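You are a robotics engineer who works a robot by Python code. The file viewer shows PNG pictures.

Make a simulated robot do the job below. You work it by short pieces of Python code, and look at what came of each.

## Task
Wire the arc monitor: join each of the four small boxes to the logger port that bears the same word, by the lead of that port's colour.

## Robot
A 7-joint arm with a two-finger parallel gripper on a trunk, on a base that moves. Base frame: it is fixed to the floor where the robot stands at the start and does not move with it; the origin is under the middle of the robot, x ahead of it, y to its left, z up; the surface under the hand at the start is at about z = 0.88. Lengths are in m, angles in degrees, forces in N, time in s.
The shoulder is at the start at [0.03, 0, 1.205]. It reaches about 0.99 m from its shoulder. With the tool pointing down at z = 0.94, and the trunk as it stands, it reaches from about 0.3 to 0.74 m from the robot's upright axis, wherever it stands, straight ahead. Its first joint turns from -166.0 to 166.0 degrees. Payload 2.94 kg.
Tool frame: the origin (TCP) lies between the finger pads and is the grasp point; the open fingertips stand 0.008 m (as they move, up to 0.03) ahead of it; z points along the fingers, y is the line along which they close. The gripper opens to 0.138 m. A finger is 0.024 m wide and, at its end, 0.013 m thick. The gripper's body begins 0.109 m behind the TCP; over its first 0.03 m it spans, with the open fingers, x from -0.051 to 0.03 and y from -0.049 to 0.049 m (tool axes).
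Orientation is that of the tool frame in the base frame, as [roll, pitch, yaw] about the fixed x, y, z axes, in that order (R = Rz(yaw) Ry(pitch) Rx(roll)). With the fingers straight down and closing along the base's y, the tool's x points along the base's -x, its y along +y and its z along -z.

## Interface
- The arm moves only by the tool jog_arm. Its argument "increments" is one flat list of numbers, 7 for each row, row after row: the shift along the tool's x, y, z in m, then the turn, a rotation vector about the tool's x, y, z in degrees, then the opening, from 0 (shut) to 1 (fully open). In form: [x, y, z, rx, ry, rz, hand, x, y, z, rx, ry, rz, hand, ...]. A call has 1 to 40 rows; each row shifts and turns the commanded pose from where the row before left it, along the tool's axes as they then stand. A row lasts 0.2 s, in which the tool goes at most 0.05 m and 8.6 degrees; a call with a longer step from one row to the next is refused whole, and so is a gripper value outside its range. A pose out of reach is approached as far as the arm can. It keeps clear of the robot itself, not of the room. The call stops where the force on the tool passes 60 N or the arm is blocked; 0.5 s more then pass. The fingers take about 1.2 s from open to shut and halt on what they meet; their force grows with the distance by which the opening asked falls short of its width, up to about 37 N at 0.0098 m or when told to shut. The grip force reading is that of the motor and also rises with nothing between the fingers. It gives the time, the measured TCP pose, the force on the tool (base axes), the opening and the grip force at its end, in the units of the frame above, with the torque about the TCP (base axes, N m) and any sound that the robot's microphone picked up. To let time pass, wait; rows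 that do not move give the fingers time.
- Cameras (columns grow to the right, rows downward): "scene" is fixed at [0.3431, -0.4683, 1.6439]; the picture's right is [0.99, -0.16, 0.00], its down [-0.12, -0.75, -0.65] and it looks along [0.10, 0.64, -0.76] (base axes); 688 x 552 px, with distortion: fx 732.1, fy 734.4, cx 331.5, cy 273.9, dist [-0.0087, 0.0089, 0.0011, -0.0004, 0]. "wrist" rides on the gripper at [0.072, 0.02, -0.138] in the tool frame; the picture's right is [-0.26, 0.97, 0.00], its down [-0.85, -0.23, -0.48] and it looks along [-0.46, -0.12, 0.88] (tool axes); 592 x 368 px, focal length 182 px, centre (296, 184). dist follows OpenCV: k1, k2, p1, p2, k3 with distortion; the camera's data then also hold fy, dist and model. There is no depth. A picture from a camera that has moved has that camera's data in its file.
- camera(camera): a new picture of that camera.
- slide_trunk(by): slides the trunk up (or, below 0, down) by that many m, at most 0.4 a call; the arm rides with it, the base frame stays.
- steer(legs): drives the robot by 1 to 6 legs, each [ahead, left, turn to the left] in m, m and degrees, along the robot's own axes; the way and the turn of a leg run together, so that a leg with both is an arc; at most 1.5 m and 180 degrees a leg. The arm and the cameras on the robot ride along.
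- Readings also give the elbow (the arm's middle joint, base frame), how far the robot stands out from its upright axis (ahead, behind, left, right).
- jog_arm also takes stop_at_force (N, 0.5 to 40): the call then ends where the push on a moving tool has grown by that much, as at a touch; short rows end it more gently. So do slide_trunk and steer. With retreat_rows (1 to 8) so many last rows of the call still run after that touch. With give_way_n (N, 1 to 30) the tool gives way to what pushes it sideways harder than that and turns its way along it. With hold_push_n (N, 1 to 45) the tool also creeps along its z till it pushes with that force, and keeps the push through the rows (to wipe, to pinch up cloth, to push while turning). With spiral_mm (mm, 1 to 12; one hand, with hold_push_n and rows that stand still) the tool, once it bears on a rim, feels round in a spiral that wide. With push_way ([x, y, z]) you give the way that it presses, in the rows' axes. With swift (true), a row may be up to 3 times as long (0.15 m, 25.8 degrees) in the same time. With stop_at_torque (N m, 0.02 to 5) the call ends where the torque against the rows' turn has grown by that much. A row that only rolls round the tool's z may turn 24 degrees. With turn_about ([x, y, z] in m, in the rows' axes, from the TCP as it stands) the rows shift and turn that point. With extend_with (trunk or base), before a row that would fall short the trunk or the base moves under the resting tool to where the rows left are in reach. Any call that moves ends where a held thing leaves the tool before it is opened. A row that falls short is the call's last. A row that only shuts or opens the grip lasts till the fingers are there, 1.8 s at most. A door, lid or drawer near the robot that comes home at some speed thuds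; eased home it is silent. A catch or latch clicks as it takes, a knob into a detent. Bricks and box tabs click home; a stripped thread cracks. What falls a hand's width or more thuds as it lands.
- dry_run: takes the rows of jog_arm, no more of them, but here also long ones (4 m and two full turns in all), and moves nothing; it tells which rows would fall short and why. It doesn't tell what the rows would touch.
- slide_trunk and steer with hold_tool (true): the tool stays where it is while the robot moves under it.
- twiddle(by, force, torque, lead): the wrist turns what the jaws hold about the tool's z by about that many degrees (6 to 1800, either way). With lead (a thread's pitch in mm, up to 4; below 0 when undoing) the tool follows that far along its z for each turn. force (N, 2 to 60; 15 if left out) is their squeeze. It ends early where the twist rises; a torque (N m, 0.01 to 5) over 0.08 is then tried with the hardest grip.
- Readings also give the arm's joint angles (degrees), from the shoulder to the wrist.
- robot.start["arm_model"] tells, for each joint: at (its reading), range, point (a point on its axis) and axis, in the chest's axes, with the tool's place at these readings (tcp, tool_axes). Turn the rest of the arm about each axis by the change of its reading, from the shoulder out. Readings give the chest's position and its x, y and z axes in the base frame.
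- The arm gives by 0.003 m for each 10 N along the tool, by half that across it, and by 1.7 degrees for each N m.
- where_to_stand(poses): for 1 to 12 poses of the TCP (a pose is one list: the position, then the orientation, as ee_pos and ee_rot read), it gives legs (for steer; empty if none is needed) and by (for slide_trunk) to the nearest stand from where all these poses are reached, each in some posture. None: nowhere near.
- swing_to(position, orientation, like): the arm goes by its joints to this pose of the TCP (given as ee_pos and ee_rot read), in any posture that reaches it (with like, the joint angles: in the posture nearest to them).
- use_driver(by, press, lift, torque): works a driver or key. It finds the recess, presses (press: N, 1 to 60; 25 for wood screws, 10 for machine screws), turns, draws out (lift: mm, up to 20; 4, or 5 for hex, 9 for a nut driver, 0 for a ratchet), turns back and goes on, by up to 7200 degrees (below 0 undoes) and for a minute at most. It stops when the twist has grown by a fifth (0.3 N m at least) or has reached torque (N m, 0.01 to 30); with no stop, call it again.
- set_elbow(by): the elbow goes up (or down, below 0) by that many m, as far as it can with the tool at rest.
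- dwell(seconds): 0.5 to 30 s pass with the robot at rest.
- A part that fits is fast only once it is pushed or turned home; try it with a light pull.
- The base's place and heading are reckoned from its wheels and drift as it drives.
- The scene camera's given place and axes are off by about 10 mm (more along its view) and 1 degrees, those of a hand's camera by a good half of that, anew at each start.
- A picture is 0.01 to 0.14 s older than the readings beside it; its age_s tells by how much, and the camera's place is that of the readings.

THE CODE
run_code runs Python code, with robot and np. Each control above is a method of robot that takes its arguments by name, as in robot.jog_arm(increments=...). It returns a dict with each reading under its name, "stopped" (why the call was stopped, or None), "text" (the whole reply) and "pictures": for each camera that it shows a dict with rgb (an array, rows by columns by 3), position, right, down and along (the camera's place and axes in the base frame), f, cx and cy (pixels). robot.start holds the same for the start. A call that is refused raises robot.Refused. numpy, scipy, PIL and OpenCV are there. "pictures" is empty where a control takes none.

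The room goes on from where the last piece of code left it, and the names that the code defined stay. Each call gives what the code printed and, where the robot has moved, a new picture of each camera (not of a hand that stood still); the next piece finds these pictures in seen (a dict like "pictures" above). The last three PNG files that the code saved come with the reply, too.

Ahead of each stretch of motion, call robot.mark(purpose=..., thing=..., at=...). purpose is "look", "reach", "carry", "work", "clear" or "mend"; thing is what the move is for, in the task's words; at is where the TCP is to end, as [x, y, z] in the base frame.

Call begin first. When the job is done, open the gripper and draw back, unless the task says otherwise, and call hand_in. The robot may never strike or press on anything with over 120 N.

Request:
begin()

```text
The code runs in /workdir/runs/start0.
t: 0.0
ee_pos: [0.3787, 0.1517, 1.2384]
ee_rot: [-180.0, 0.0, -180.0]
contact_force: [0.6, 0.1, 0.6]
torque: [0.01, -0.01, 0.0]
gripper_width: 0.1379
finger_force: 0.1
joint angles: [17.1, -0.5, 40.3, 104.8, 0.3, 75.6, 23.1]
elbow: [0.0598, 0.0131, 1.5661]
trunk travel left (down, up): [-0.425, 0.029]
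robot x, y, heading: [0.0038, 0.0014, 0.2]
stands out: [0.429, 0.283, 0.283, 0.283]
chest position: [-0.0004, 0.0005, 1.2042]
chest axes: [[1.0, 0.0, 0.0], [0.0, 1.0, 0.0], [0.0, 0.0, 1.0]]
at 0 s; pictures: scene, wrist
```

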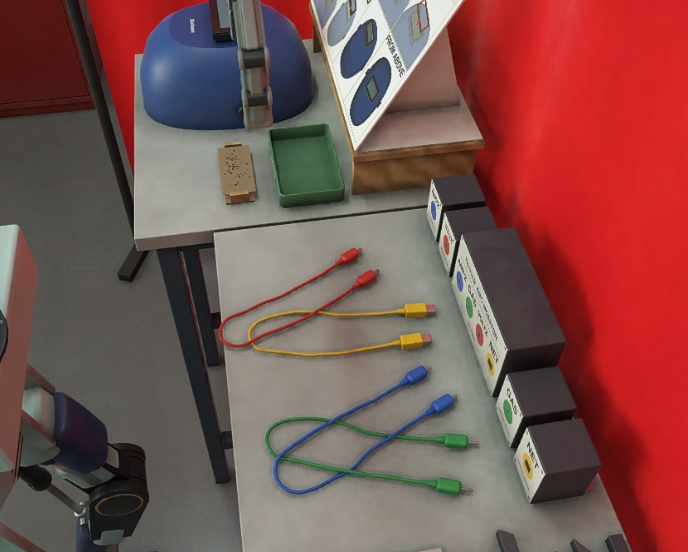

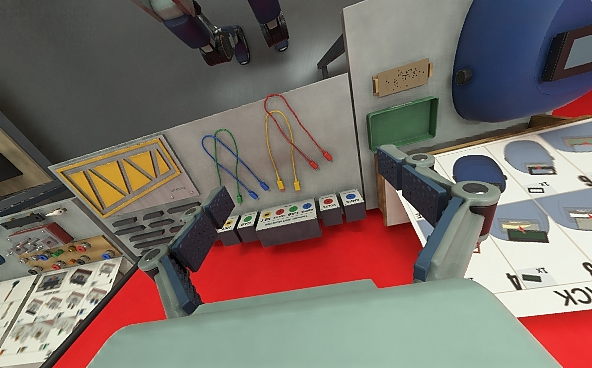

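```python
import numpy as np, cv2
from PIL import Image
print(robot.start.keys())
for k,v in robot.start.items():
    if k not in('pictures','text'): print(k,v)
for c,p in robot.start['pictures'].items():
    print(c,{k:v for k,v in p.items() if k!='rgb'})
def crop(img,x0,y0,x1,y1,s,name):
    im=Image.fromarray(img[y0:y1,x0:x1]).resize((int((x1-x0)*s),int((y1-y0)*s)),Image.BICUBIC); im.save(name)
S0=robot.start['pictures']['scene']; W0=robot.start['pictures']['wrist']
crop(S0['rgb'],400,160,620,520,4,'a.png')
crop(S0['rgb'],200,230,500,520,4,'b.png')
crop(W0['rgb'],190,80,390,260,6,'c.png')
```

```text
dict_keys(['stopped', 'text', 't', 'ee_pos', 'ee_rot', 'contact_force', 'torque', 'gripper_width', 'finger_force', 'joint angles', 'elbow', 'trunk travel left (down, up)', 'robot x, y, heading', 'stands out', 'chest position', 'chest axes', 'pictures', 'arm_model'])
stopped None
t 0.0
ee_pos [0.3787, 0.1517, 1.2384]
ee_rot [-180.0, 0.0, -180.0]
contact_force [0.6, 0.1, 0.6]
torque [0.01, -0.01, 0.0]
gripper_width 0.1379
finger_force 0.1
joint angles [17.1, -0.5, 40.3, 104.8, 0.3, 75.6, 23.1]
elbow [0.0598, 0.0131, 1.5661]
trunk travel left (down, up) [-0.425, 0.029]
robot x, y, heading [0.0038, 0.0014, 0.2]
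stands out [0.429, 0.283, 0.283, 0.283]
chest position [-0.0004, 0.0005, 1.2042]
chest axes [[1.0, 0.0, 0.0], [0.0, 1.0, 0.0], [0.0, 0.0, 1.0]]
arm_model {'at': [17.13, -0.52, 40.33, 104.84, 0.34, 75.56, 23.11], 'range': [[-164.0, 164.0], [-84.0, 118.0], [-147.0, 147.0], [2.0, 147.0], [-164.0, 164.0], [-115.0, 115.0], [-172.0, 172.0]], 'point': [[0.03, 0.0, -0.14], [0.03, 0.0, 0.0], [0.0291, 0.0003, 0.108], [0.0583, 0.0144, 0.3602], [0.1658, 0.0606, 0.3654], [0.3778, 0.151, 0.3061], [0.3778, 0.151, 0.2361]], 'axis': [[0.0, 0.0, -1.0], [0.2946, 0.9556, 0.0], [-0.0087, 0.0027, 1.0], [-0.3939, 0.9191, -0.0059], [0.8907, 0.3801, -0.2493], [-0.3925, 0.9197, -0.0001], [0.0, -0.0001, -1.0]], 'slides': [False, False, False, False, False, False, False], 'tcp': [0.3778, 0.151, 0.0341], 'tool_axes': [[-1.0, -0.0001, 0.0], [-0.0001, 1.0, -0.0001], [0.0, -0.0001, -1.0]]}
scene {'position': array([ 0.3431, -0.4683,  1.6439]), 'right': array([ 0.9875, -0.1579,  0.    ]), 'down': array([-0.1201, -0.7512, -0.6491]), 'along': array([ 0.1025,  0.6409, -0.7607]), 'f': 732.1, 'cx': 331.5, 'cy': 273.9, 'fy': 734.4, 'dist': array([-0.0087,  0.0089,  0.0011, -0.0004,  0.    ]), 'model': 'radial', 'age_s': 0.112}
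wrist {'position': array([0.3061, 0.1702, 1.3757]), 'right': array([2.618e-01, 9.651e-01, 5.000e-04]), 'down': array([ 0.8488, -0.2305,  0.4759]), 'along': array([ 0.4593, -0.1241, -0.8796]), 'f': 181.5, 'cx': 296.0, 'cy': 184.0, 'age_s': 0.106}
at 0 s; pictures: a.png, b.png, c.png
```

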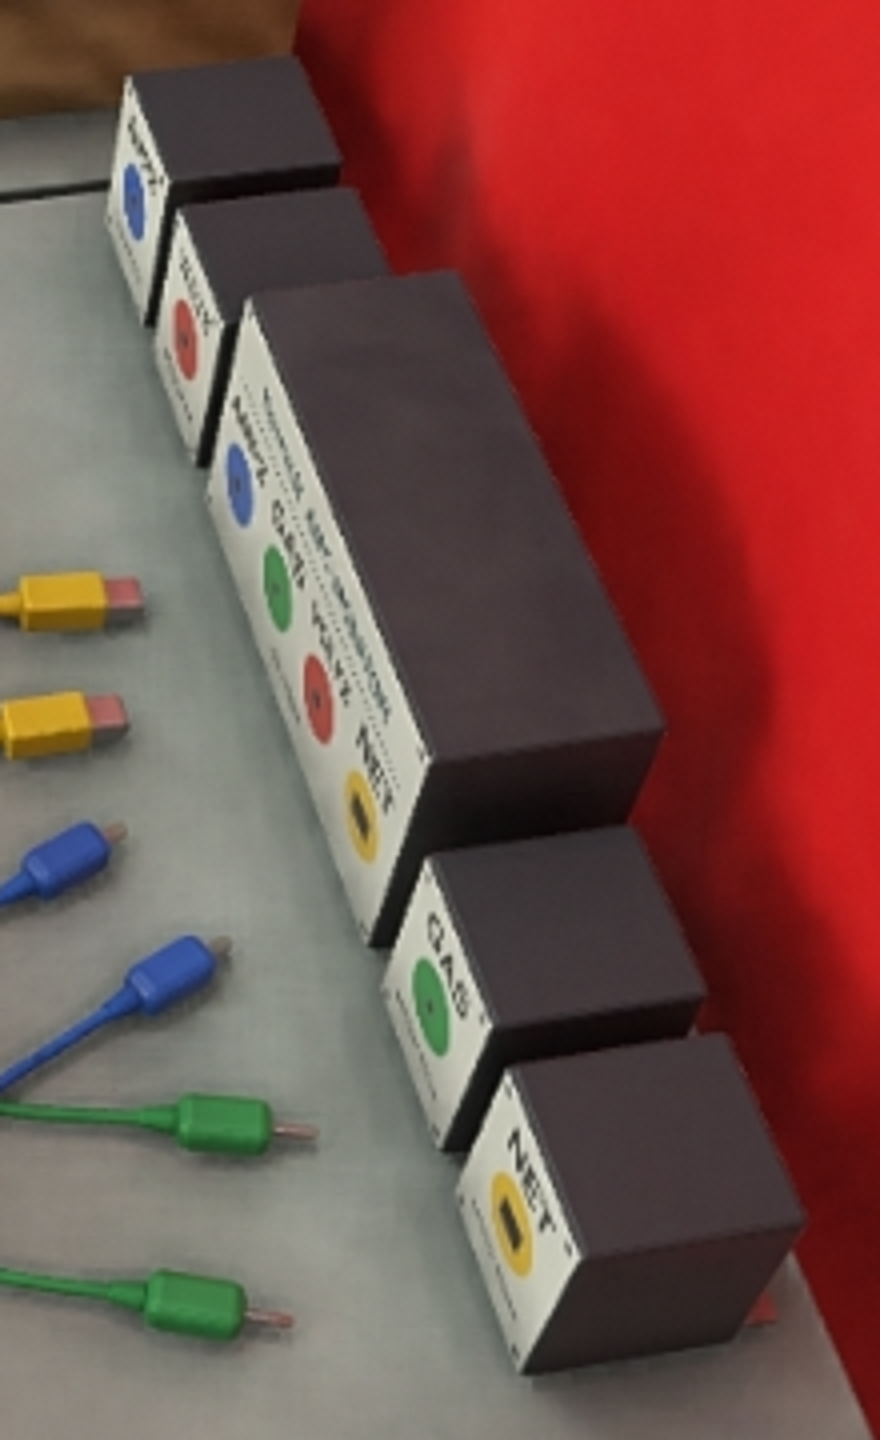

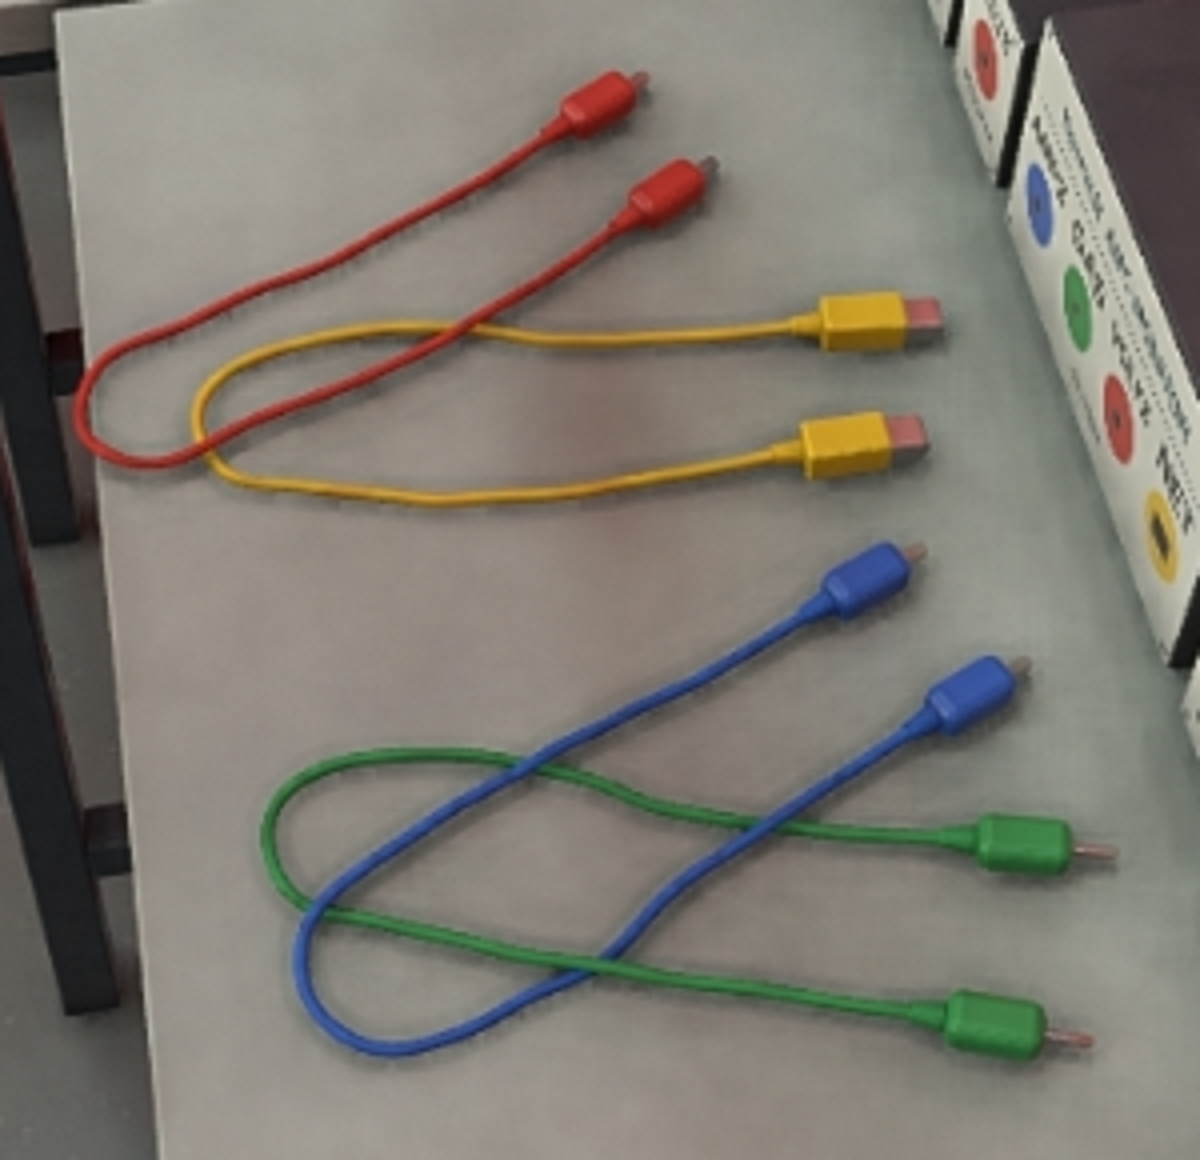

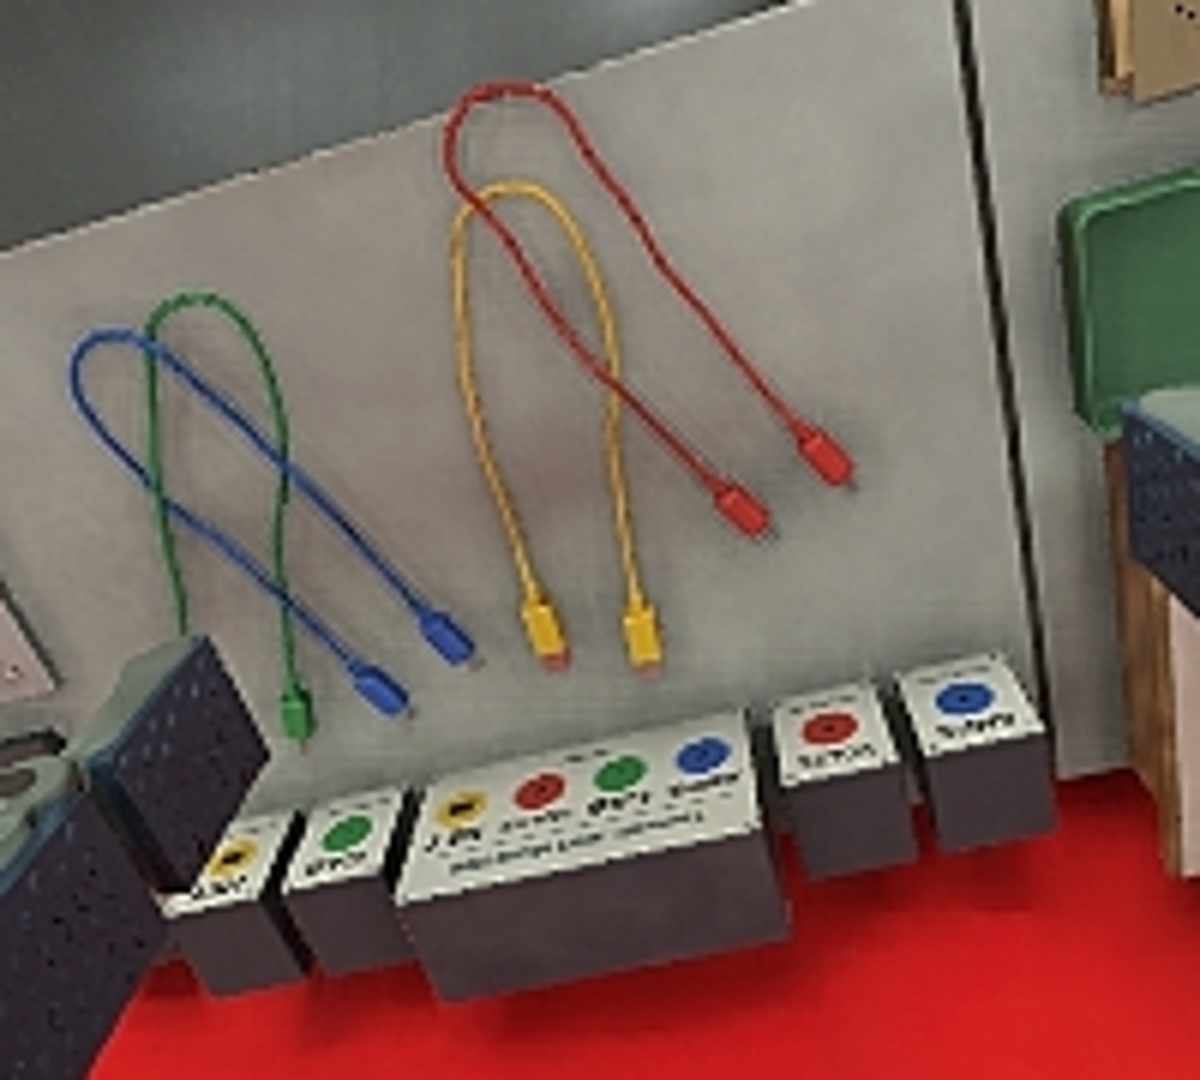

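```python
from scipy.spatial.transform import Rotation as Rot
from scipy import ndimage as ndi
from scipy.optimize import least_squares
from PIL import ImageDraw
def camR(p): 
    M=np.array([p['right'],p['down'],p['along']]).T
    u,s,vt=np.linalg.svd(M); return u@vt
def proj(p,X,R=None,t=None):
    R=camR(p) if R is None else R; t=np.array(p['position']) if t is None else t
    X=np.atleast_2d(X); c=(X-t)@R; x=c[:,0]/c[:,2]; y=c[:,1]/c[:,2]
    if 'dist' in p and p['dist'] is not None:
        k1,k2,p1,p2,k3=p['dist']; r2=x*x+y*y; k=1+k1*r2+k2*r2**2+k3*r2**3
        x,y=x*k+2*p1*x*y+p2*(r2+2*x*x), y*k+p1*(r2+2*y*y)+2*p2*x*y
    return np.c_[p['f']*x+p['cx'],p.get('fy',p['f'])*y+p['cy']]
def ray(p,uv,R=None):
    R=camR(p) if R is None else R
    K=np.array([[p['f'],0,p['cx']],[0,p.get('fy',p['f']),p['cy']],[0,0,1]])
    d=np.array(p.get('dist',np.zeros(5)),float)
    n=cv2.undistortPoints(np.array(uv,float).reshape(-1,1,2),K,d).reshape(-1,2)
    v=np.c_[n,np.ones(len(n))]@R.T
    return v/np.linalg.norm(v,axis=1)[:,None]
def onz(p,uv,z):
    v=ray(p,uv); t=np.array(p['position']); return t+v*((z-t[2])/v[:,2])[:,None]
def tri(obs):
    A=np.zeros((3,3));b=np.zeros(3)
    for p,uv in obs:
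        v=ray(p,uv)[0]; M=np.eye(3)-np.outer(v,v); A+=M; b+=M@p['position']
    X=np.linalg.solve(A,b); return X,[ (proj(p,X)[0]-uv).round(1) for p,uv in obs]
def masks(rgb):
    h=cv2.cvtColor(rgb,cv2.COLOR_RGB2HSV).astype(int); H,S,V=h[...,0],h[...,1],h[...,2]
    return dict(red=((H<8)|(H>170))&(S>110)&(V>60),yellow=(H>15)&(H<32)&(S>110)&(V>80),green=(H>50)&(H<85)&(S>90)&(V>50),blue=(H>100)&(H<125)&(S>110)&(V>70))
for nm,P in(('scene',S0),('wrist',W0)):
    for c,m in masks(P['rgb']).items():
        m2=ndi.binary_opening(m,np.ones((4,4) if nm=='scene' else (3,3)))
        l,n=ndi.label(m2)
        for i in range(1,n+1):
            a=(l==i).sum()
            if 10<a<500:
                y,x=ndi.center_of_mass(l==i)
                if (nm=='scene' and 320<x<560 and y>190) or (nm=='wrist' and 220<x<370 and 140<y<240): print(nm,c,a,round(x,1),round(y,1))
def gcrop(img,x0,y0,x1,y1,s,name,step=10,pts=None,lines=None):
    im=Image.fromarray(np.ascontiguousarray(img[y0:y1,x0:x1])).resize((int((x1-x0)*s),int((y1-y0)*s)),Image.BICUBIC)
    d=ImageDraw.Draw(im)
    f=lambda u,v:((u-x0+.5)*s,(v-y0+.5)*s)
    if step:
        for u in range((x0+step-1)//step*step,x1,step):
            X=f(u,0)[0]; d.line([X,0,X,8],fill=(255,255,0)); d.text((X+2,8),str(u),fill=(255,255,0))
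        for v in range((y0+step-1)//step*step,y1,step):
            Y=f(0,v)[1]; d.line([0,Y,8,Y],fill=(255,255,0)); d.text((10,Y-4),str(v),fill=(255,255,0))
    if pts is not None:
        for u,v in pts:
            X,Y=f(u,v); d.line([X-5,Y,X+5,Y],fill=(0,255,255)); d.line([X,Y-5,X,Y+5],fill=(0,255,255))
    if lines is not None:
        for L in lines:
            d.line([c for q in L for c in f(*q)],fill=(0,255,255))
    if name: im.save(name)
    return im
gcrop(S0['rgb'],325,235,445,360,10,'a.png')
gcrop(S0['rgb'],390,355,510,505,9,'b.png')
gcrop(S0['rgb'],440,260,560,505,6,'c.png')
```

```text
scene red 56 446.0 245.0
scene red 260 347.8 256.9
scene red 262 364.8 279.1
scene red 93 479.1 334.7
scene yellow 373 412.6 310.2
scene yellow 293 356.0 313.7
scene yellow 27 488.9 356.6
scene yellow 29 491.1 370.4
scene yellow 35 525.4 457.6
scene yellow 37 529.7 473.9
scene green 16 468.5 302.5
scene green 49 506.4 406.2
scene green 44 508.7 416.2
scene green 360 453.0 440.5
scene green 24 399.5 436.5
scene green 36 355.0 471.9
scene green 400 445.6 485.6
scene blue 270 414.4 375.2
scene blue 298 440.1 404.4
wrist red 59 326.9 155.4
wrist red 55 312.7 164.1
wrist red 36 327.5 201.0
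wrist red 28 279.5 211.5
wrist yellow 12 292.0 156.5
wrist yellow 69 279.7 182.6
wrist yellow 67 296.4 184.3
wrist green 22 239.4 199.7
wrist green 30 292.8 208.8
wrist green 24 247.6 218.1
wrist blue 39 263.4 185.6
wrist blue 25 252.4 194.5
wrist blue 15 352.4 195.6
wrist blue 12 348.0 196.5
wrist blue 29 306.9 205.8
at 0 s; pictures: a.png, b.png, c.png
```

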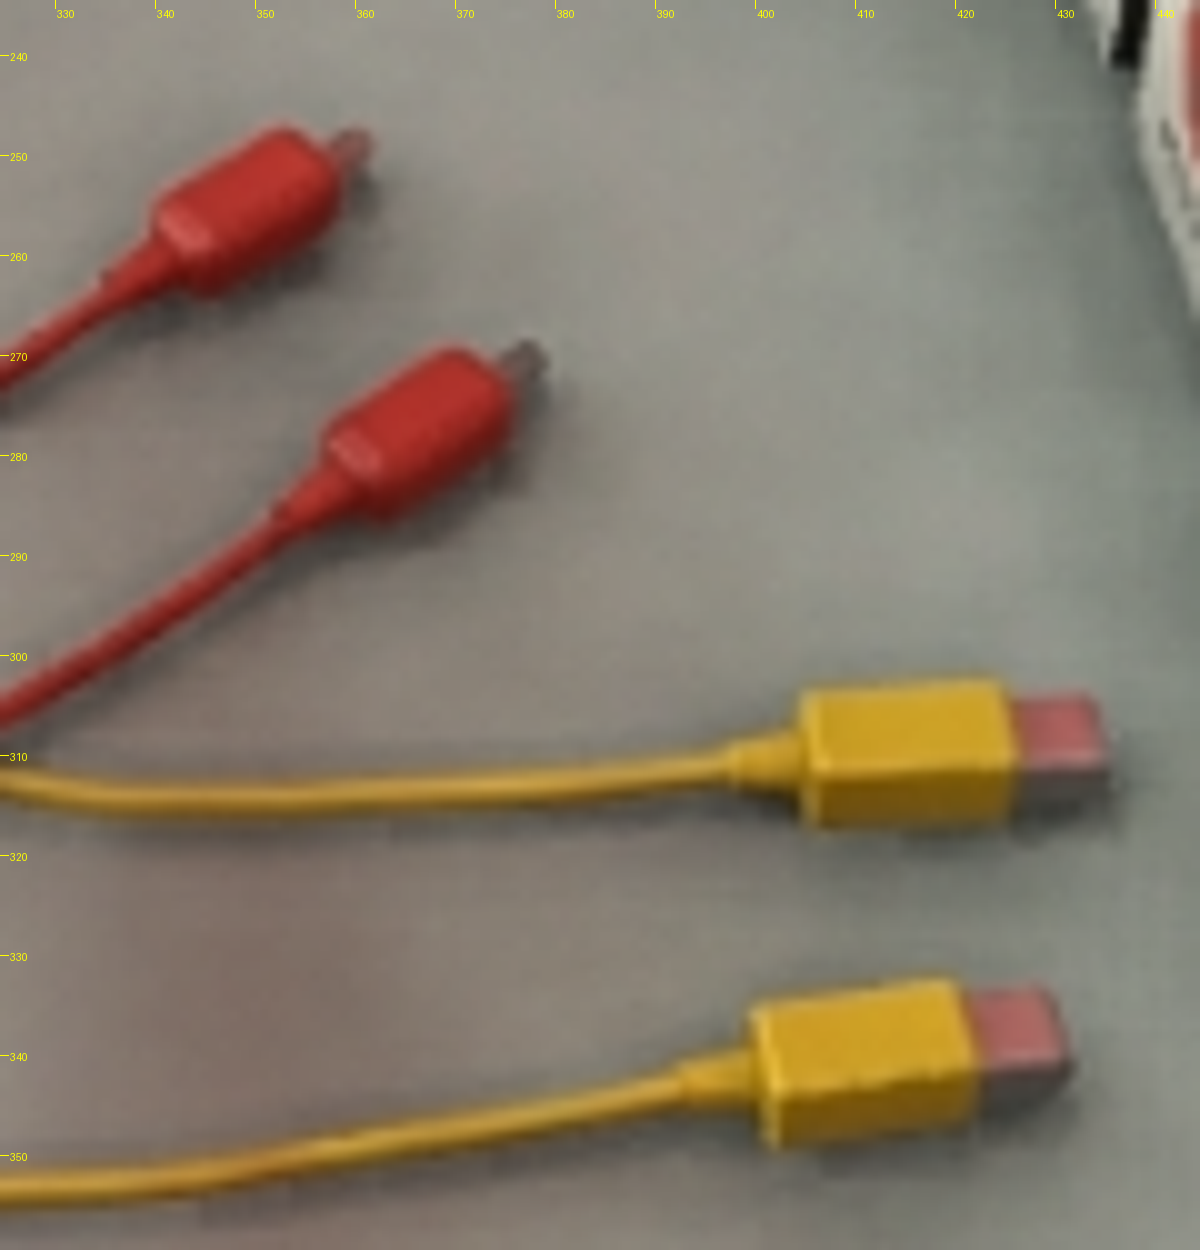

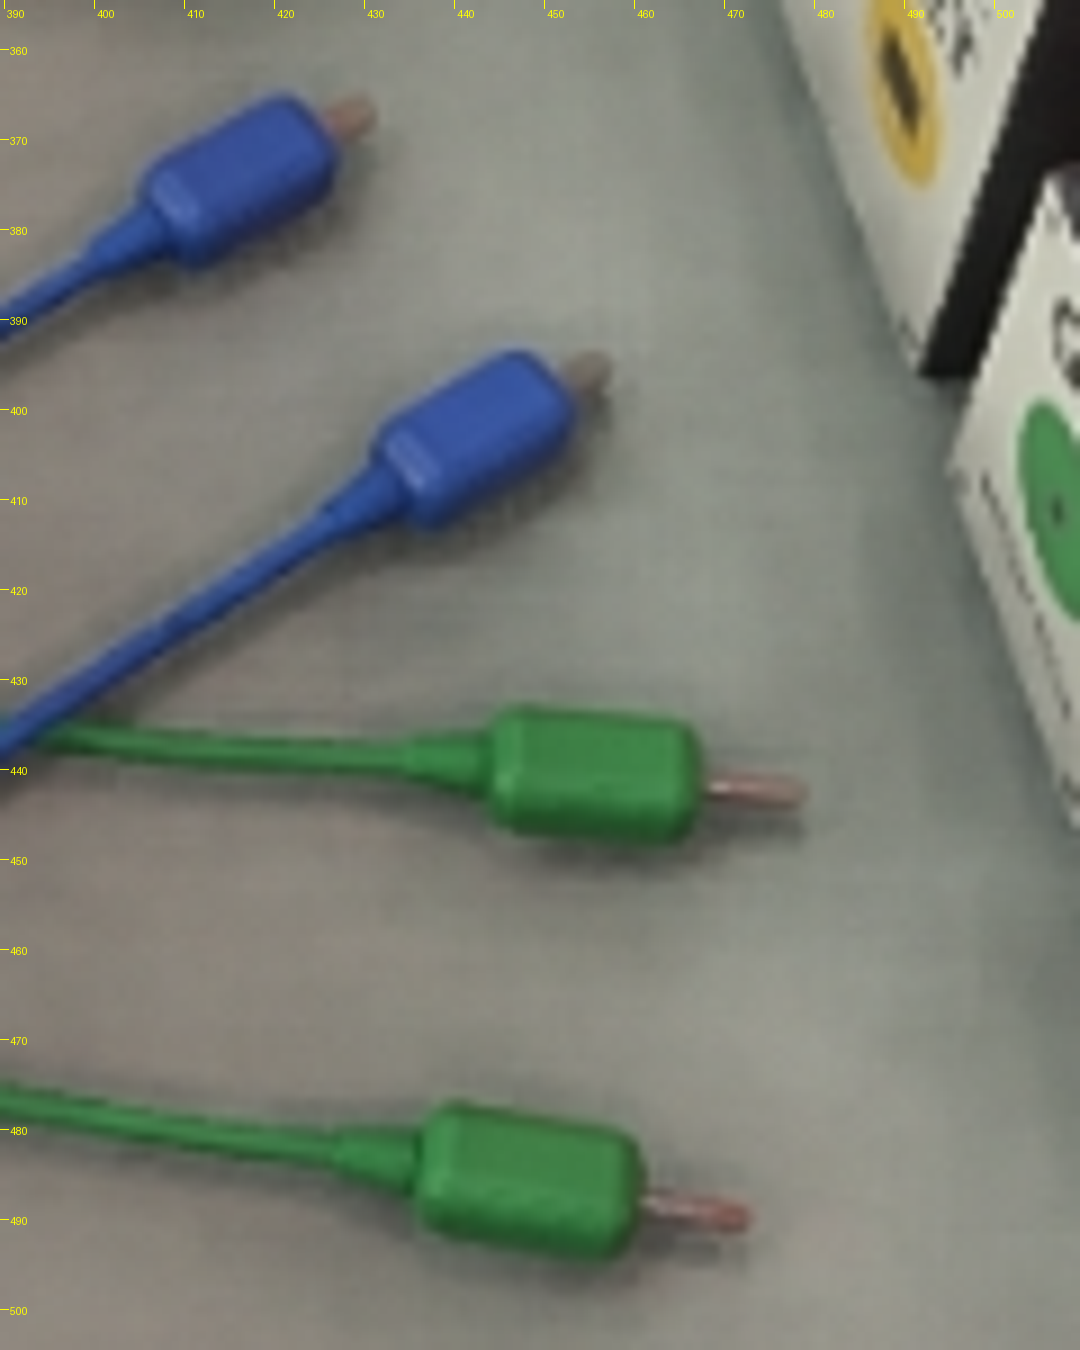

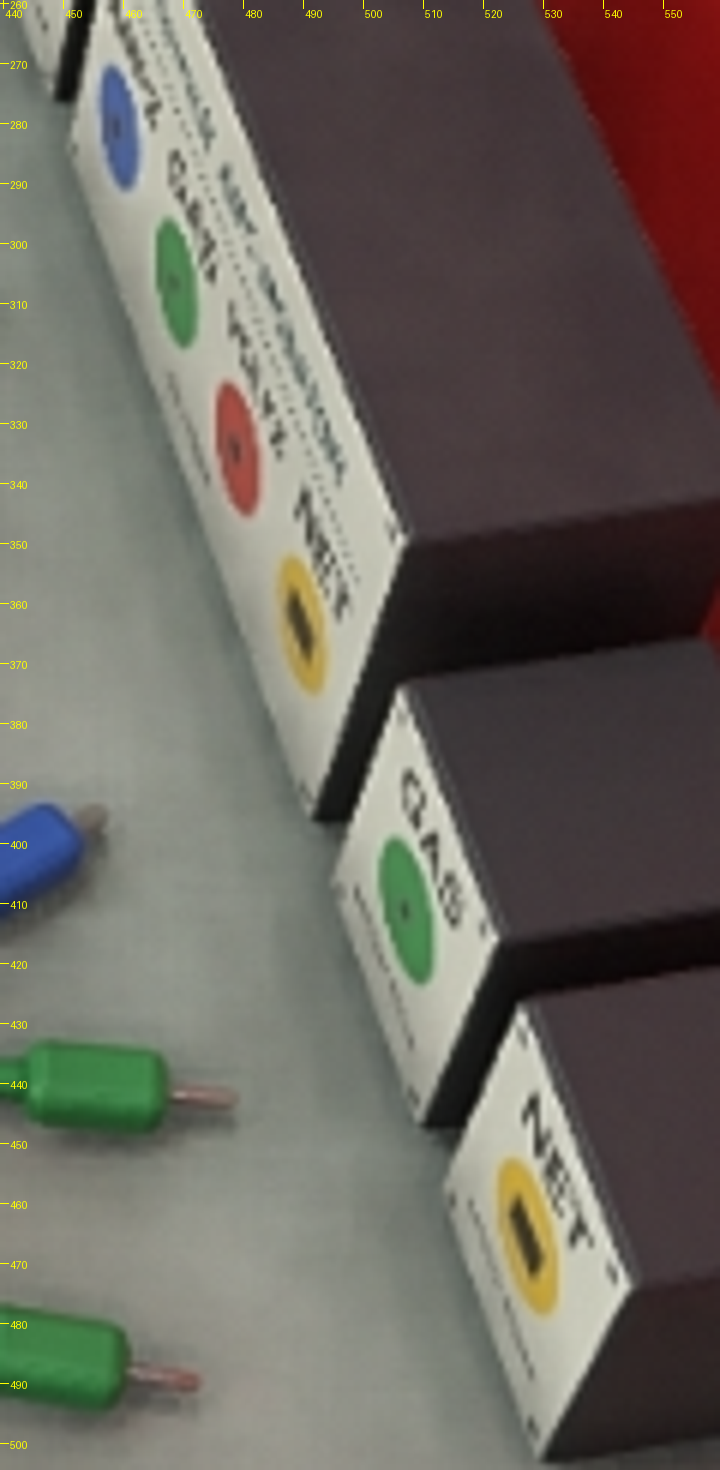

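```python
w=lambda u,v:(190+u/6-.5,80+v/6-.5)
pairs={'bAMPS':((433.2,210.2),w(964,698)),'bVOLTS':((445.9,244.6),w(830,727)),'lAMPS':((458.8,280.3),w(704,755)),'lGAS':((468.4,306.3),w(619,773)),'lVOLTS':((478.7,334.2),w(539,790)),'lNET':((489.5,363.4),w(461,807)),'bGAS':((507,411),w(348,833)),'bNET':((527.2,465.5),w(232,858)),
'r1':((349,255.5),w(826,456)),'r2':((366.3,277.5),w(742,509)),'y1':((415.2,309.7),w(642,632)),'y2':((410.7,340.5),w(544,627)),'b1':((416,374.5),w(448,639)),'b2':((442,403.2),w(382,690)),'g1':((455.5,440.5),w(297,712))}
for k,(a,b) in pairs.items():
    X,e=tri([(S0,a),(W0,b)]); print(k,X.round(4),e)
gcrop(W0['rgb'],120,130,560,368,3,'a.png',step=20)
```

```text
bAMPS [0.6113 0.2453 0.9198] [array([ 5.8, -5.9]), array([-2.2, -3.4])]
bVOLTS [0.6128 0.1796 0.9174] [array([ 6.1, -5.7]), array([-2. , -3.3])]
lAMPS [0.6132 0.1154 0.917 ] [array([ 6.5, -5.7]), array([-1.9, -3.2])]
lGAS [0.6132 0.0711 0.9172] [array([ 6.5, -5.4]), array([-1.7, -3. ])]
lVOLTS [0.6141 0.028  0.9155] [array([ 6.7, -5.3]), array([-1.6, -2.9])]
lNET [ 0.6149 -0.015   0.9145] [array([ 6.9, -5.2]), array([-1.5, -2.9])]
bGAS [ 0.6163 -0.0795  0.913 ] [array([ 7.4, -5.3]), array([-1.5, -2.9])]
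bNET [ 0.617  -0.1471  0.9122] [array([ 7.6, -5.1]), array([-1.4, -2.7])]
r1 [0.4855 0.2072 0.8844] [array([ 6.8, -4.2]), array([-1.8, -3.5])]
r2 [0.5015 0.1635 0.8848] [array([ 6.7, -4.2]), array([-1.7, -3.3])]
y1 [0.5542 0.0995 0.8847] [array([ 6.6, -4.6]), array([-1.7, -3. ])]
y2 [0.5378 0.0522 0.8846] [array([ 7.4, -4.7]), array([-1.7, -3.2])]
b1 [0.5329 0.0022 0.8829] [array([ 7.5, -4.5]), array([-1.7, -3.1])]
b2 [ 0.5536 -0.042   0.8826] [array([ 7.2, -4.4]), array([-1.5, -2.8])]
g1 [ 0.5563 -0.0916  0.881 ] [array([ 7. , -4.1]), array([-1.4, -2.6])]
at 0 s; pictures: a.png
```

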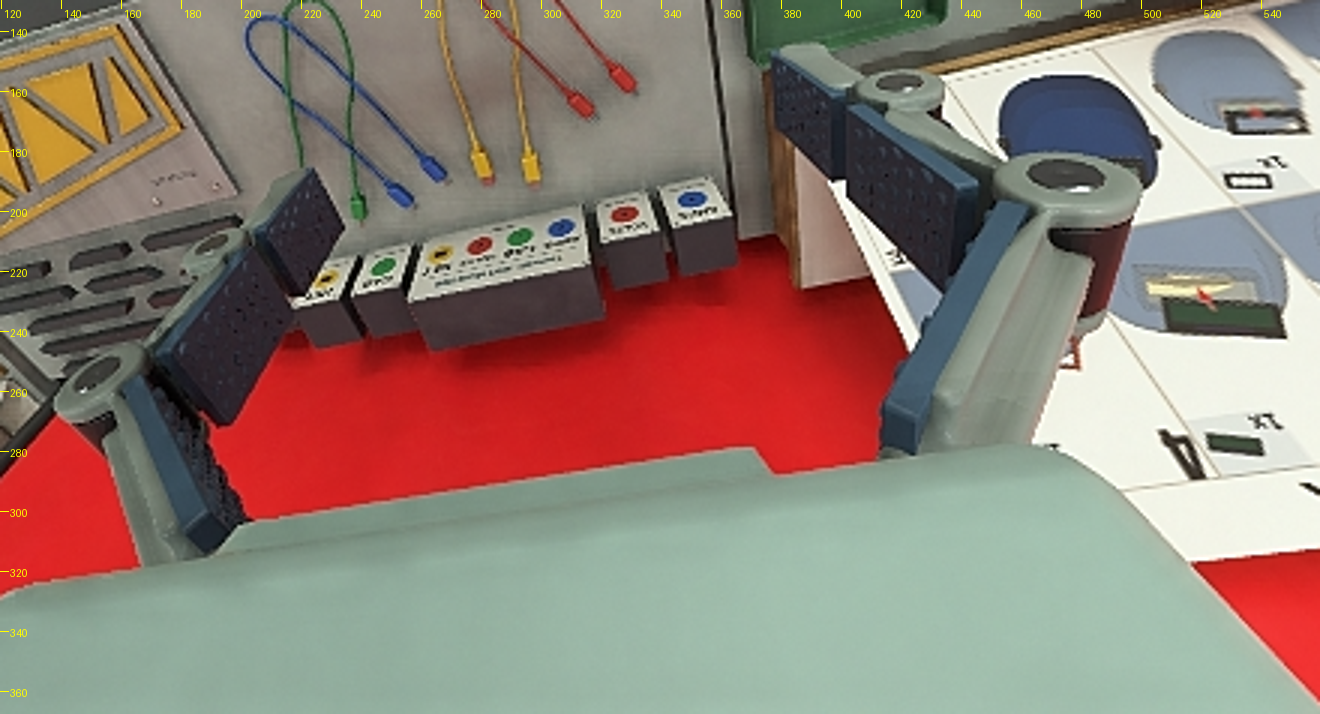

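```python
gcrop(W0['rgb'],360,130,460,230,10,'a.png',step=10)
gcrop(W0['rgb'],160,175,260,280,10,'b.png',step=10)
def topview(P,z,name,R=None,t=None,x0=0.28,x1=0.70,y0=-0.25,y1=0.35,res=0.0005):
    xs=np.arange(x1,x0,-res); ys=np.arange(y1,y0,-res)
    X,Y=np.meshgrid(xs,ys,indexing='ij')
    uv=proj(P,np.c_[X.ravel(),Y.ravel(),np.full(X.size,z)],R,t).reshape(X.shape+(2,)).astype(np.float32)
    im=Image.fromarray(cv2.remap(P['rgb'],uv[...,0],uv[...,1],cv2.INTER_CUBIC))
    d=ImageDraw.Draw(im)
    for x in np.arange(np.ceil(x0*20)/20,x1,0.05):
        r=(x1-x)/res; d.line([0,r,12,r],fill=(255,255,0)); d.text((14,r-5),'%.2f'%x,fill=(255,255,0))
        for y in np.arange(np.ceil(y0*20)/20,y1,0.05):
            c=(y1-y)/res; d.point([c,r,c+1,r,c,r+1,c+1,r+1],fill=(255,255,255))
    for y in np.arange(np.ceil(y0*20)/20,y1,0.05):
        c=(y1-y)/res; d.line([c,0,c,12],fill=(255,255,0)); d.text((c-10,14),'%.2f'%y,fill=(255,255,0))
    im.save(name)
topview(S0,0.883,'c.png')
```

```text
at 0 s; pictures: a.png, b.png, c.png
```

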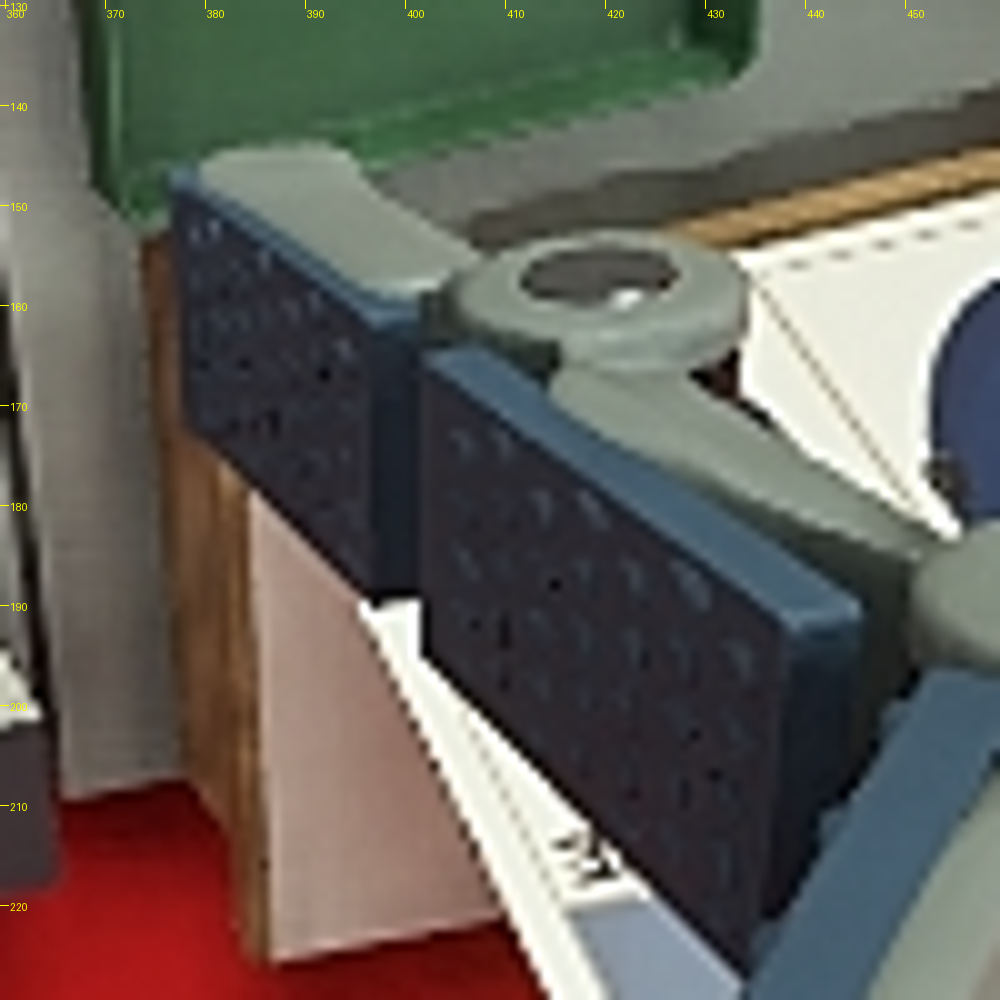

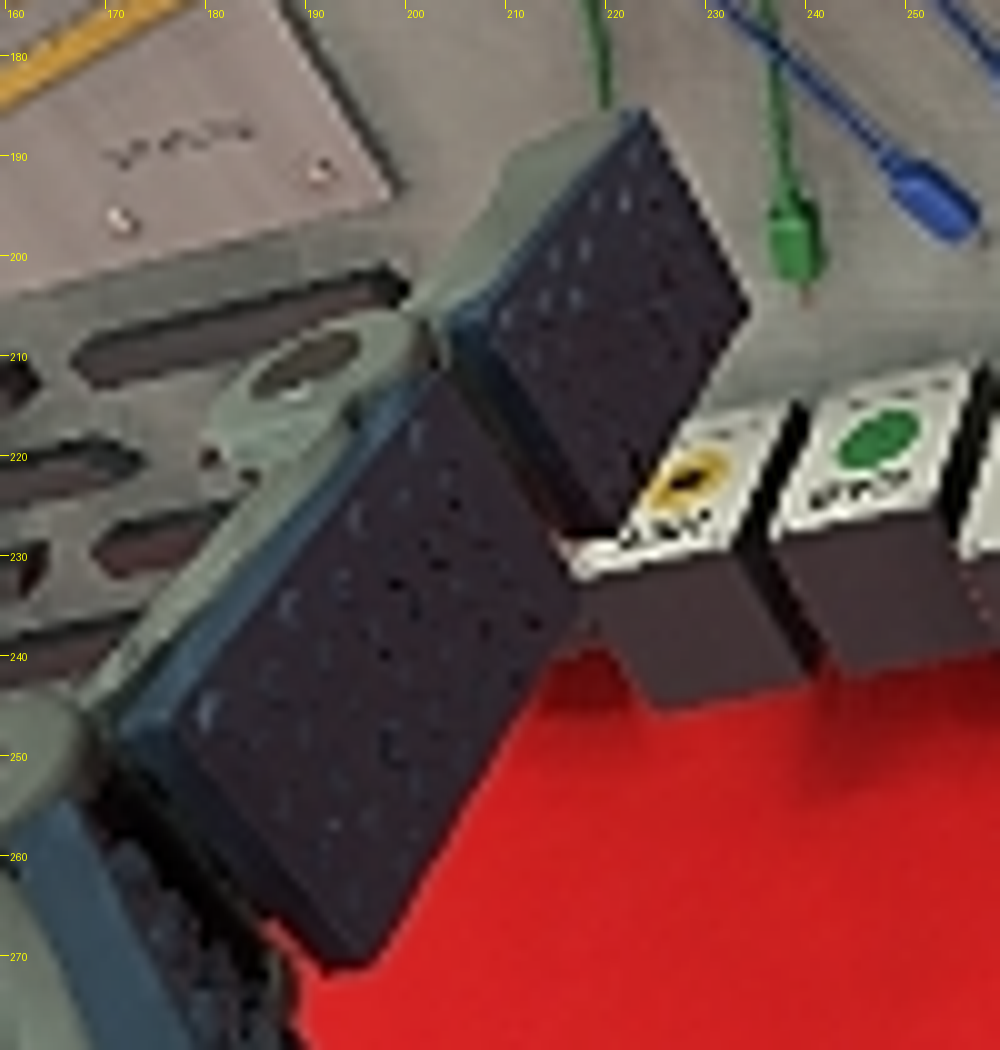

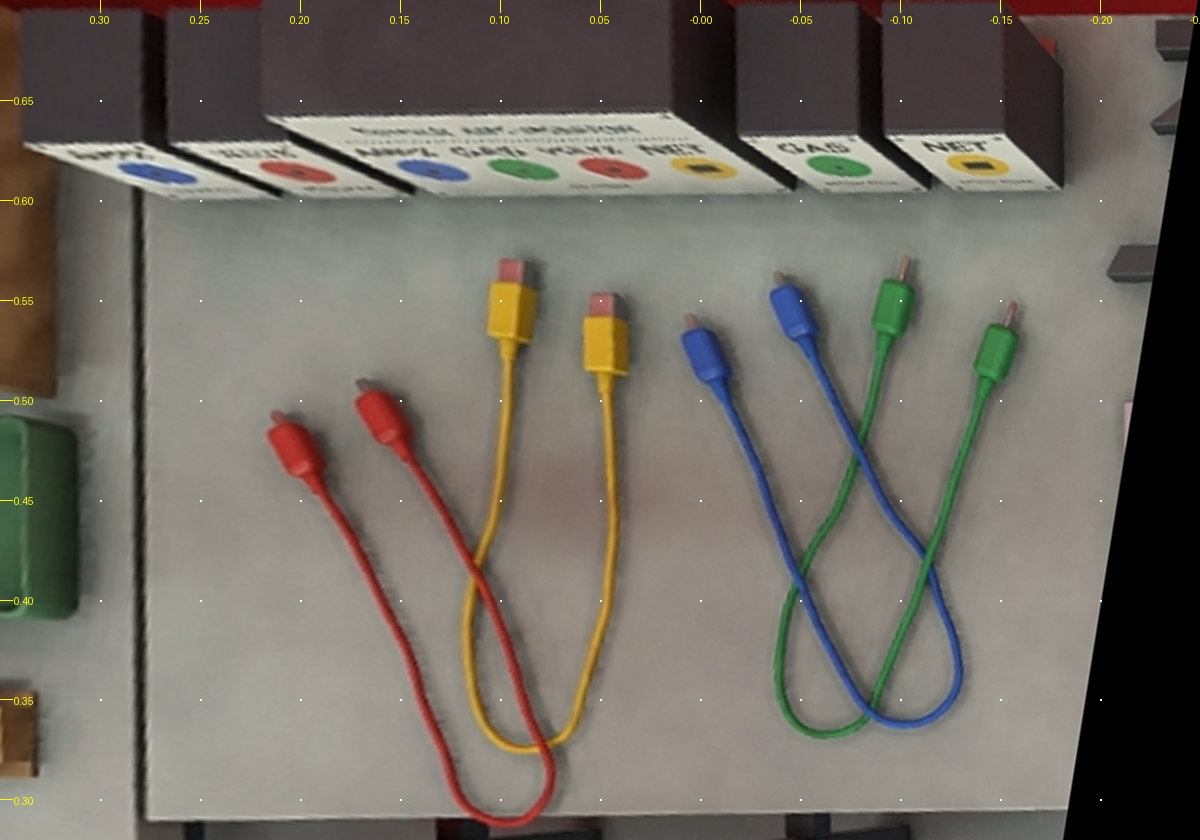

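```python
def pose(r): return np.array(r['ee_pos'],float),Rot.from_euler('xyz',r['ee_rot'],degrees=True).as_matrix()
p0,R0=pose(robot.start)
Rc_t=R0.T@camR(W0); tc_t=R0.T@(W0['position']-p0); print(Rc_t.round(4),tc_t.round(4))
for sx in(1,-1):
    for sy in (1,-1):
        print(sx,sy,proj(W0,p0+R0@np.array([.012*sx,.069*sy,.008])).round(1))
for uv,sy in(((376.8,147.5),1),((378,172.5),1),((223.8,185.5),-1),((234.6,205.5),-1),((396.5,161.5),1),((396.5,190),1),((438,193),1),((208,207.5),-1),((221,228),-1),((176.5,247),-1),((197,271),-1)):
    v=R0.T@ray(W0,uv)[0]; print(uv,(tc_t+v*(sy*.069-tc_t[1])/v[1]).round(4))
print(tri([(S0,(355,151)),(W0,(374,154))]))
print(tri([(S0,(354,195)),(W0,(375,156))]))
print(tri([(S0,(484,142)),(W0,(386,226))]))
gcrop(S0['rgb'],280,0,520,260,4,'a.png',step=20)
```

```text
[[-2.618e-01 -8.488e-01 -4.593e-01]
 [ 9.651e-01 -2.305e-01 -1.241e-01]
 [-5.000e-04 -4.758e-01  8.795e-01]] [ 0.0726  0.0185 -0.1373]
1 1 [[374.4 148.3]]
1 -1 [[221.2 186.7]]
-1 1 [[376.1 173.9]]
-1 -1 [[232.2 207.4]]
(376.8, 147.5) [0.0144 0.069  0.0026]
(378, 172.5) [-0.0084  0.069   0.0034]
(223.8, 185.5) [ 0.0104 -0.069   0.013 ]
(234.6, 205.5) [-0.0137 -0.069   0.0134]
(396.5, 161.5) [ 0.0152  0.069  -0.0293]
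(396.5, 190) [-0.0067  0.069  -0.029 ]
(438, 193) [ 0.015   0.069  -0.0676]
(208, 207.5) [ 0.0104 -0.069  -0.0222]
(221, 228) [-0.0116 -0.069  -0.0217]
(176.5, 247) [ 0.012  -0.069  -0.0628]
(197, 271) [-0.0106 -0.069  -0.0624]
(array([0.49543742, 0.31142357, 0.97188827]), [array([-4. ,  2.9]), array([1.4, 2.7])])
(array([0.51838803, 0.33428168, 0.88263129]), [array([ 8. , -6.8]), array([-3.1, -4.8])])
(array([0.69753736, 0.31816535, 0.97595442]), [array([ 4.9, -7.8]), array([-3.3, -3.8])])
at 0 s; pictures: a.png
```

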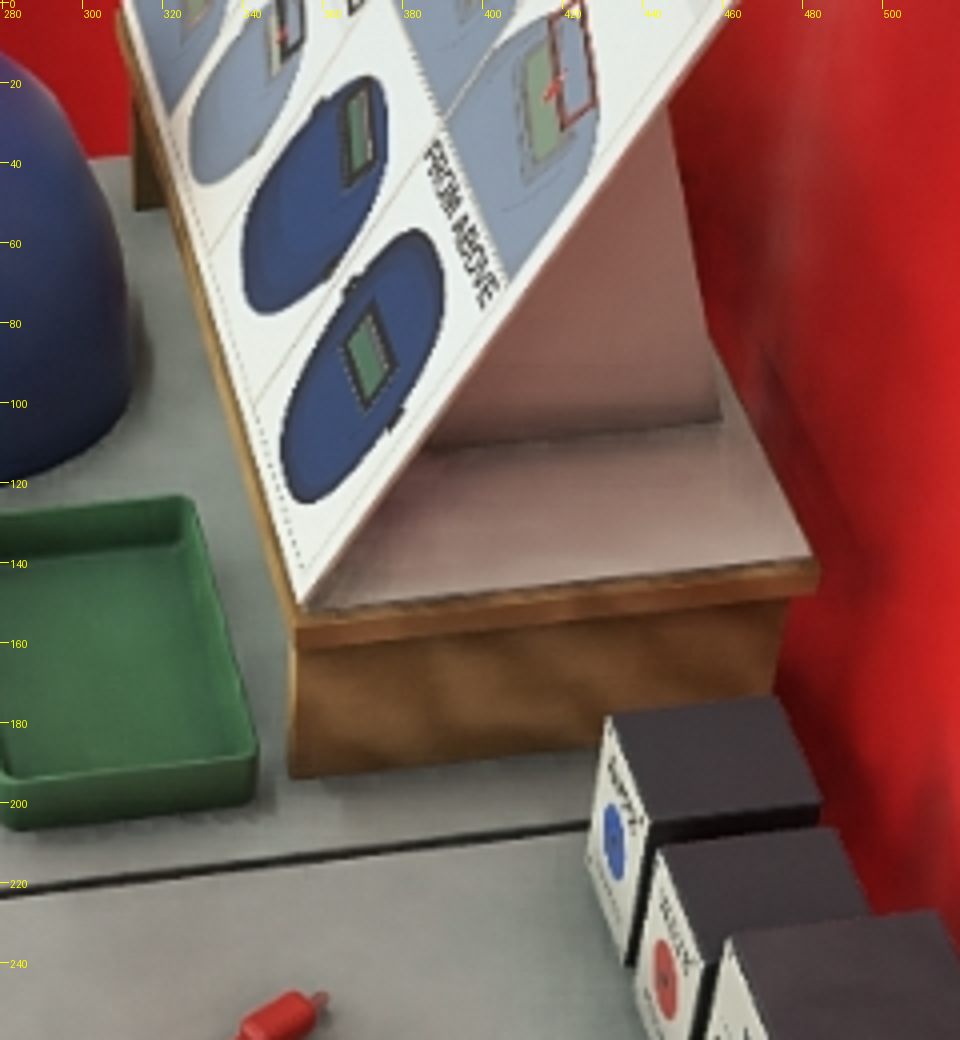

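```python
from scipy.spatial.transform import Slerp
from scipy.interpolate import CubicSpline, PchipInterpolator
RD=np.diag([-1.,1,-1])
def ori(psi,th,roll=0): return Rot.from_euler('z',psi,degrees=True).as_matrix()@Rot.from_euler('x',roll,degrees=True).as_matrix()@Rot.from_euler('y',-th,degrees=True).as_matrix()@RD
WMAX=0.138
last=robot.start; grip=1.0
LOG=[dict(name='start',r=robot.start,scene=S0,wrist=W0)]
def mkrows(P,Rs,G,p,R):
    rows=[]
    for q,Q,g in zip(P,Rs,G):
        rows+=list(R.T@(q-p))+list(Rot.from_matrix(R.T@Q).as_rotvec(degrees=True))+[float(np.clip(g,0,1))]
        p,R=q,Q
    return [float(x) for x in rows]
def plan(way,vmax=0.03,wmax=6.0,frm=None,nmin=2):
    # way: list of (pos,R,opening); smooth path through them, eased at both ends
    p,R=pose(last) if frm is None else frm
    Ps=np.array([p]+[np.array(w_[0],float) for w_ in way]); Qs=Rot.from_matrix([R]+[w_[1] for w_ in way]); Gs=np.array([grip]+[w_[2] for w_ in way])
    d=np.maximum(np.linalg.norm(np.diff(Ps,axis=0),axis=1)/vmax,np.degrees((Qs[:-1].inv()*Qs[1:]).magnitude())/wmax)+1e-4
    s=np.r_[0,np.cumsum(d)]
    f=PchipInterpolator(s,Ps); sl=Slerp(s,Qs)
    n=max(nmin,int(np.ceil(s[-1]*1.25))+1)
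    u=np.arange(1,n+1)/n; a=0.2
    e=np.where(u<a,u*u/(2*a*(1-a)),np.where(u>1-a,1-(1-u)**2/(2*a*(1-a)),(u-a/2)/(1-a)))*s[-1]
    e=np.clip(e,0,s[-1])
    return mkrows(f(e),sl(e).as_matrix(),np.interp(e,s,Gs),p,R)
def show(r):
    print({k:r.get(k) for k in('t','stopped','ee_pos','ee_rot','contact_force','torque','gripper_width','finger_force','joint angles','chest position')})
def run(rows,name,**kw):
    global last,grip
    r=robot.jog_arm(increments=rows,**kw); last=r; grip=rows[-1]
    pics=r['pictures']
    LOG.append(dict(name=name,r=r)); show(r); return r
def snap():
    L=LOG[-1]
    L['wrist']=robot.camera(camera='wrist')['pictures']['wrist']; L['scene']=robot.camera(camera='scene')['pictures']['scene']
    return L['scene'],L['wrist']
TH=12
R=ori(30,TH); tgt=np.array([0.50,0.162,0.884])-R[:,2]*0.115
rows=plan([(tgt,R,0.26)])
print(len(rows)//7,tgt); print(robot.dry_run(increments=rows)['text'])
robot.mark(purpose='reach',thing='red lead, first plug',at=[float(x) for x in tgt])
r=run(rows,'hov_r2'); print(r['text']); print(r['pictures'].keys())
S,W=snap()
gcrop(W['rgb'],130,40,470,300,4,'a.png',step=20)
```

```text
12 [0.47929347 0.15004508 0.99648697]
every row is in reach
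{'t': 2.8, 'stopped': None, 'ee_pos': [0.4772, 0.1483, 0.9971], 'ee_rot': [-180.0, 12.1, -150.0], 'contact_force': [-0.2, 0.9, 0.7], 'torque': [-0.01, -0.01, -0.02], 'gripper_width': 0.0362, 'finger_force': 0.0, 'joint angles': [10.6, 27.4, 32.4, 118.7, -25.5, 27.9, 8.9], 'chest position': [-0.0005, 0.0005, 1.2042]}
t: 2.8
ee_pos: [0.4772, 0.1483, 0.9971]
ee_rot: [-180.0, 12.1, -150.0]
contact_force: [-0.2, 0.9, 0.7]
torque: [-0.01, -0.01, -0.02]
gripper_width: 0.0362
finger_force: 0.0
joint angles: [10.6, 27.4, 32.4, 118.7, -25.5, 27.9, 8.9]
elbow: [0.2191, -0.0193, 1.5096]
joints allow a turn about the tool's z of: [240.0, -210.0]
trunk travel left (down, up): [-0.425, 0.029]
robot x, y, heading: [0.0038, 0.0014, 0.2]
stands out: [0.509, 0.283, 0.283, 0.283]
chest position: [-0.0005, 0.0005, 1.2042]
chest axes: [[1.0, 0.0, 0.0], [0.0, 1.0, 0.0], [0.0, 0.0, 1.0]]
dict_keys([])
at 3 s; pictures: scene, wrist, a.png
```

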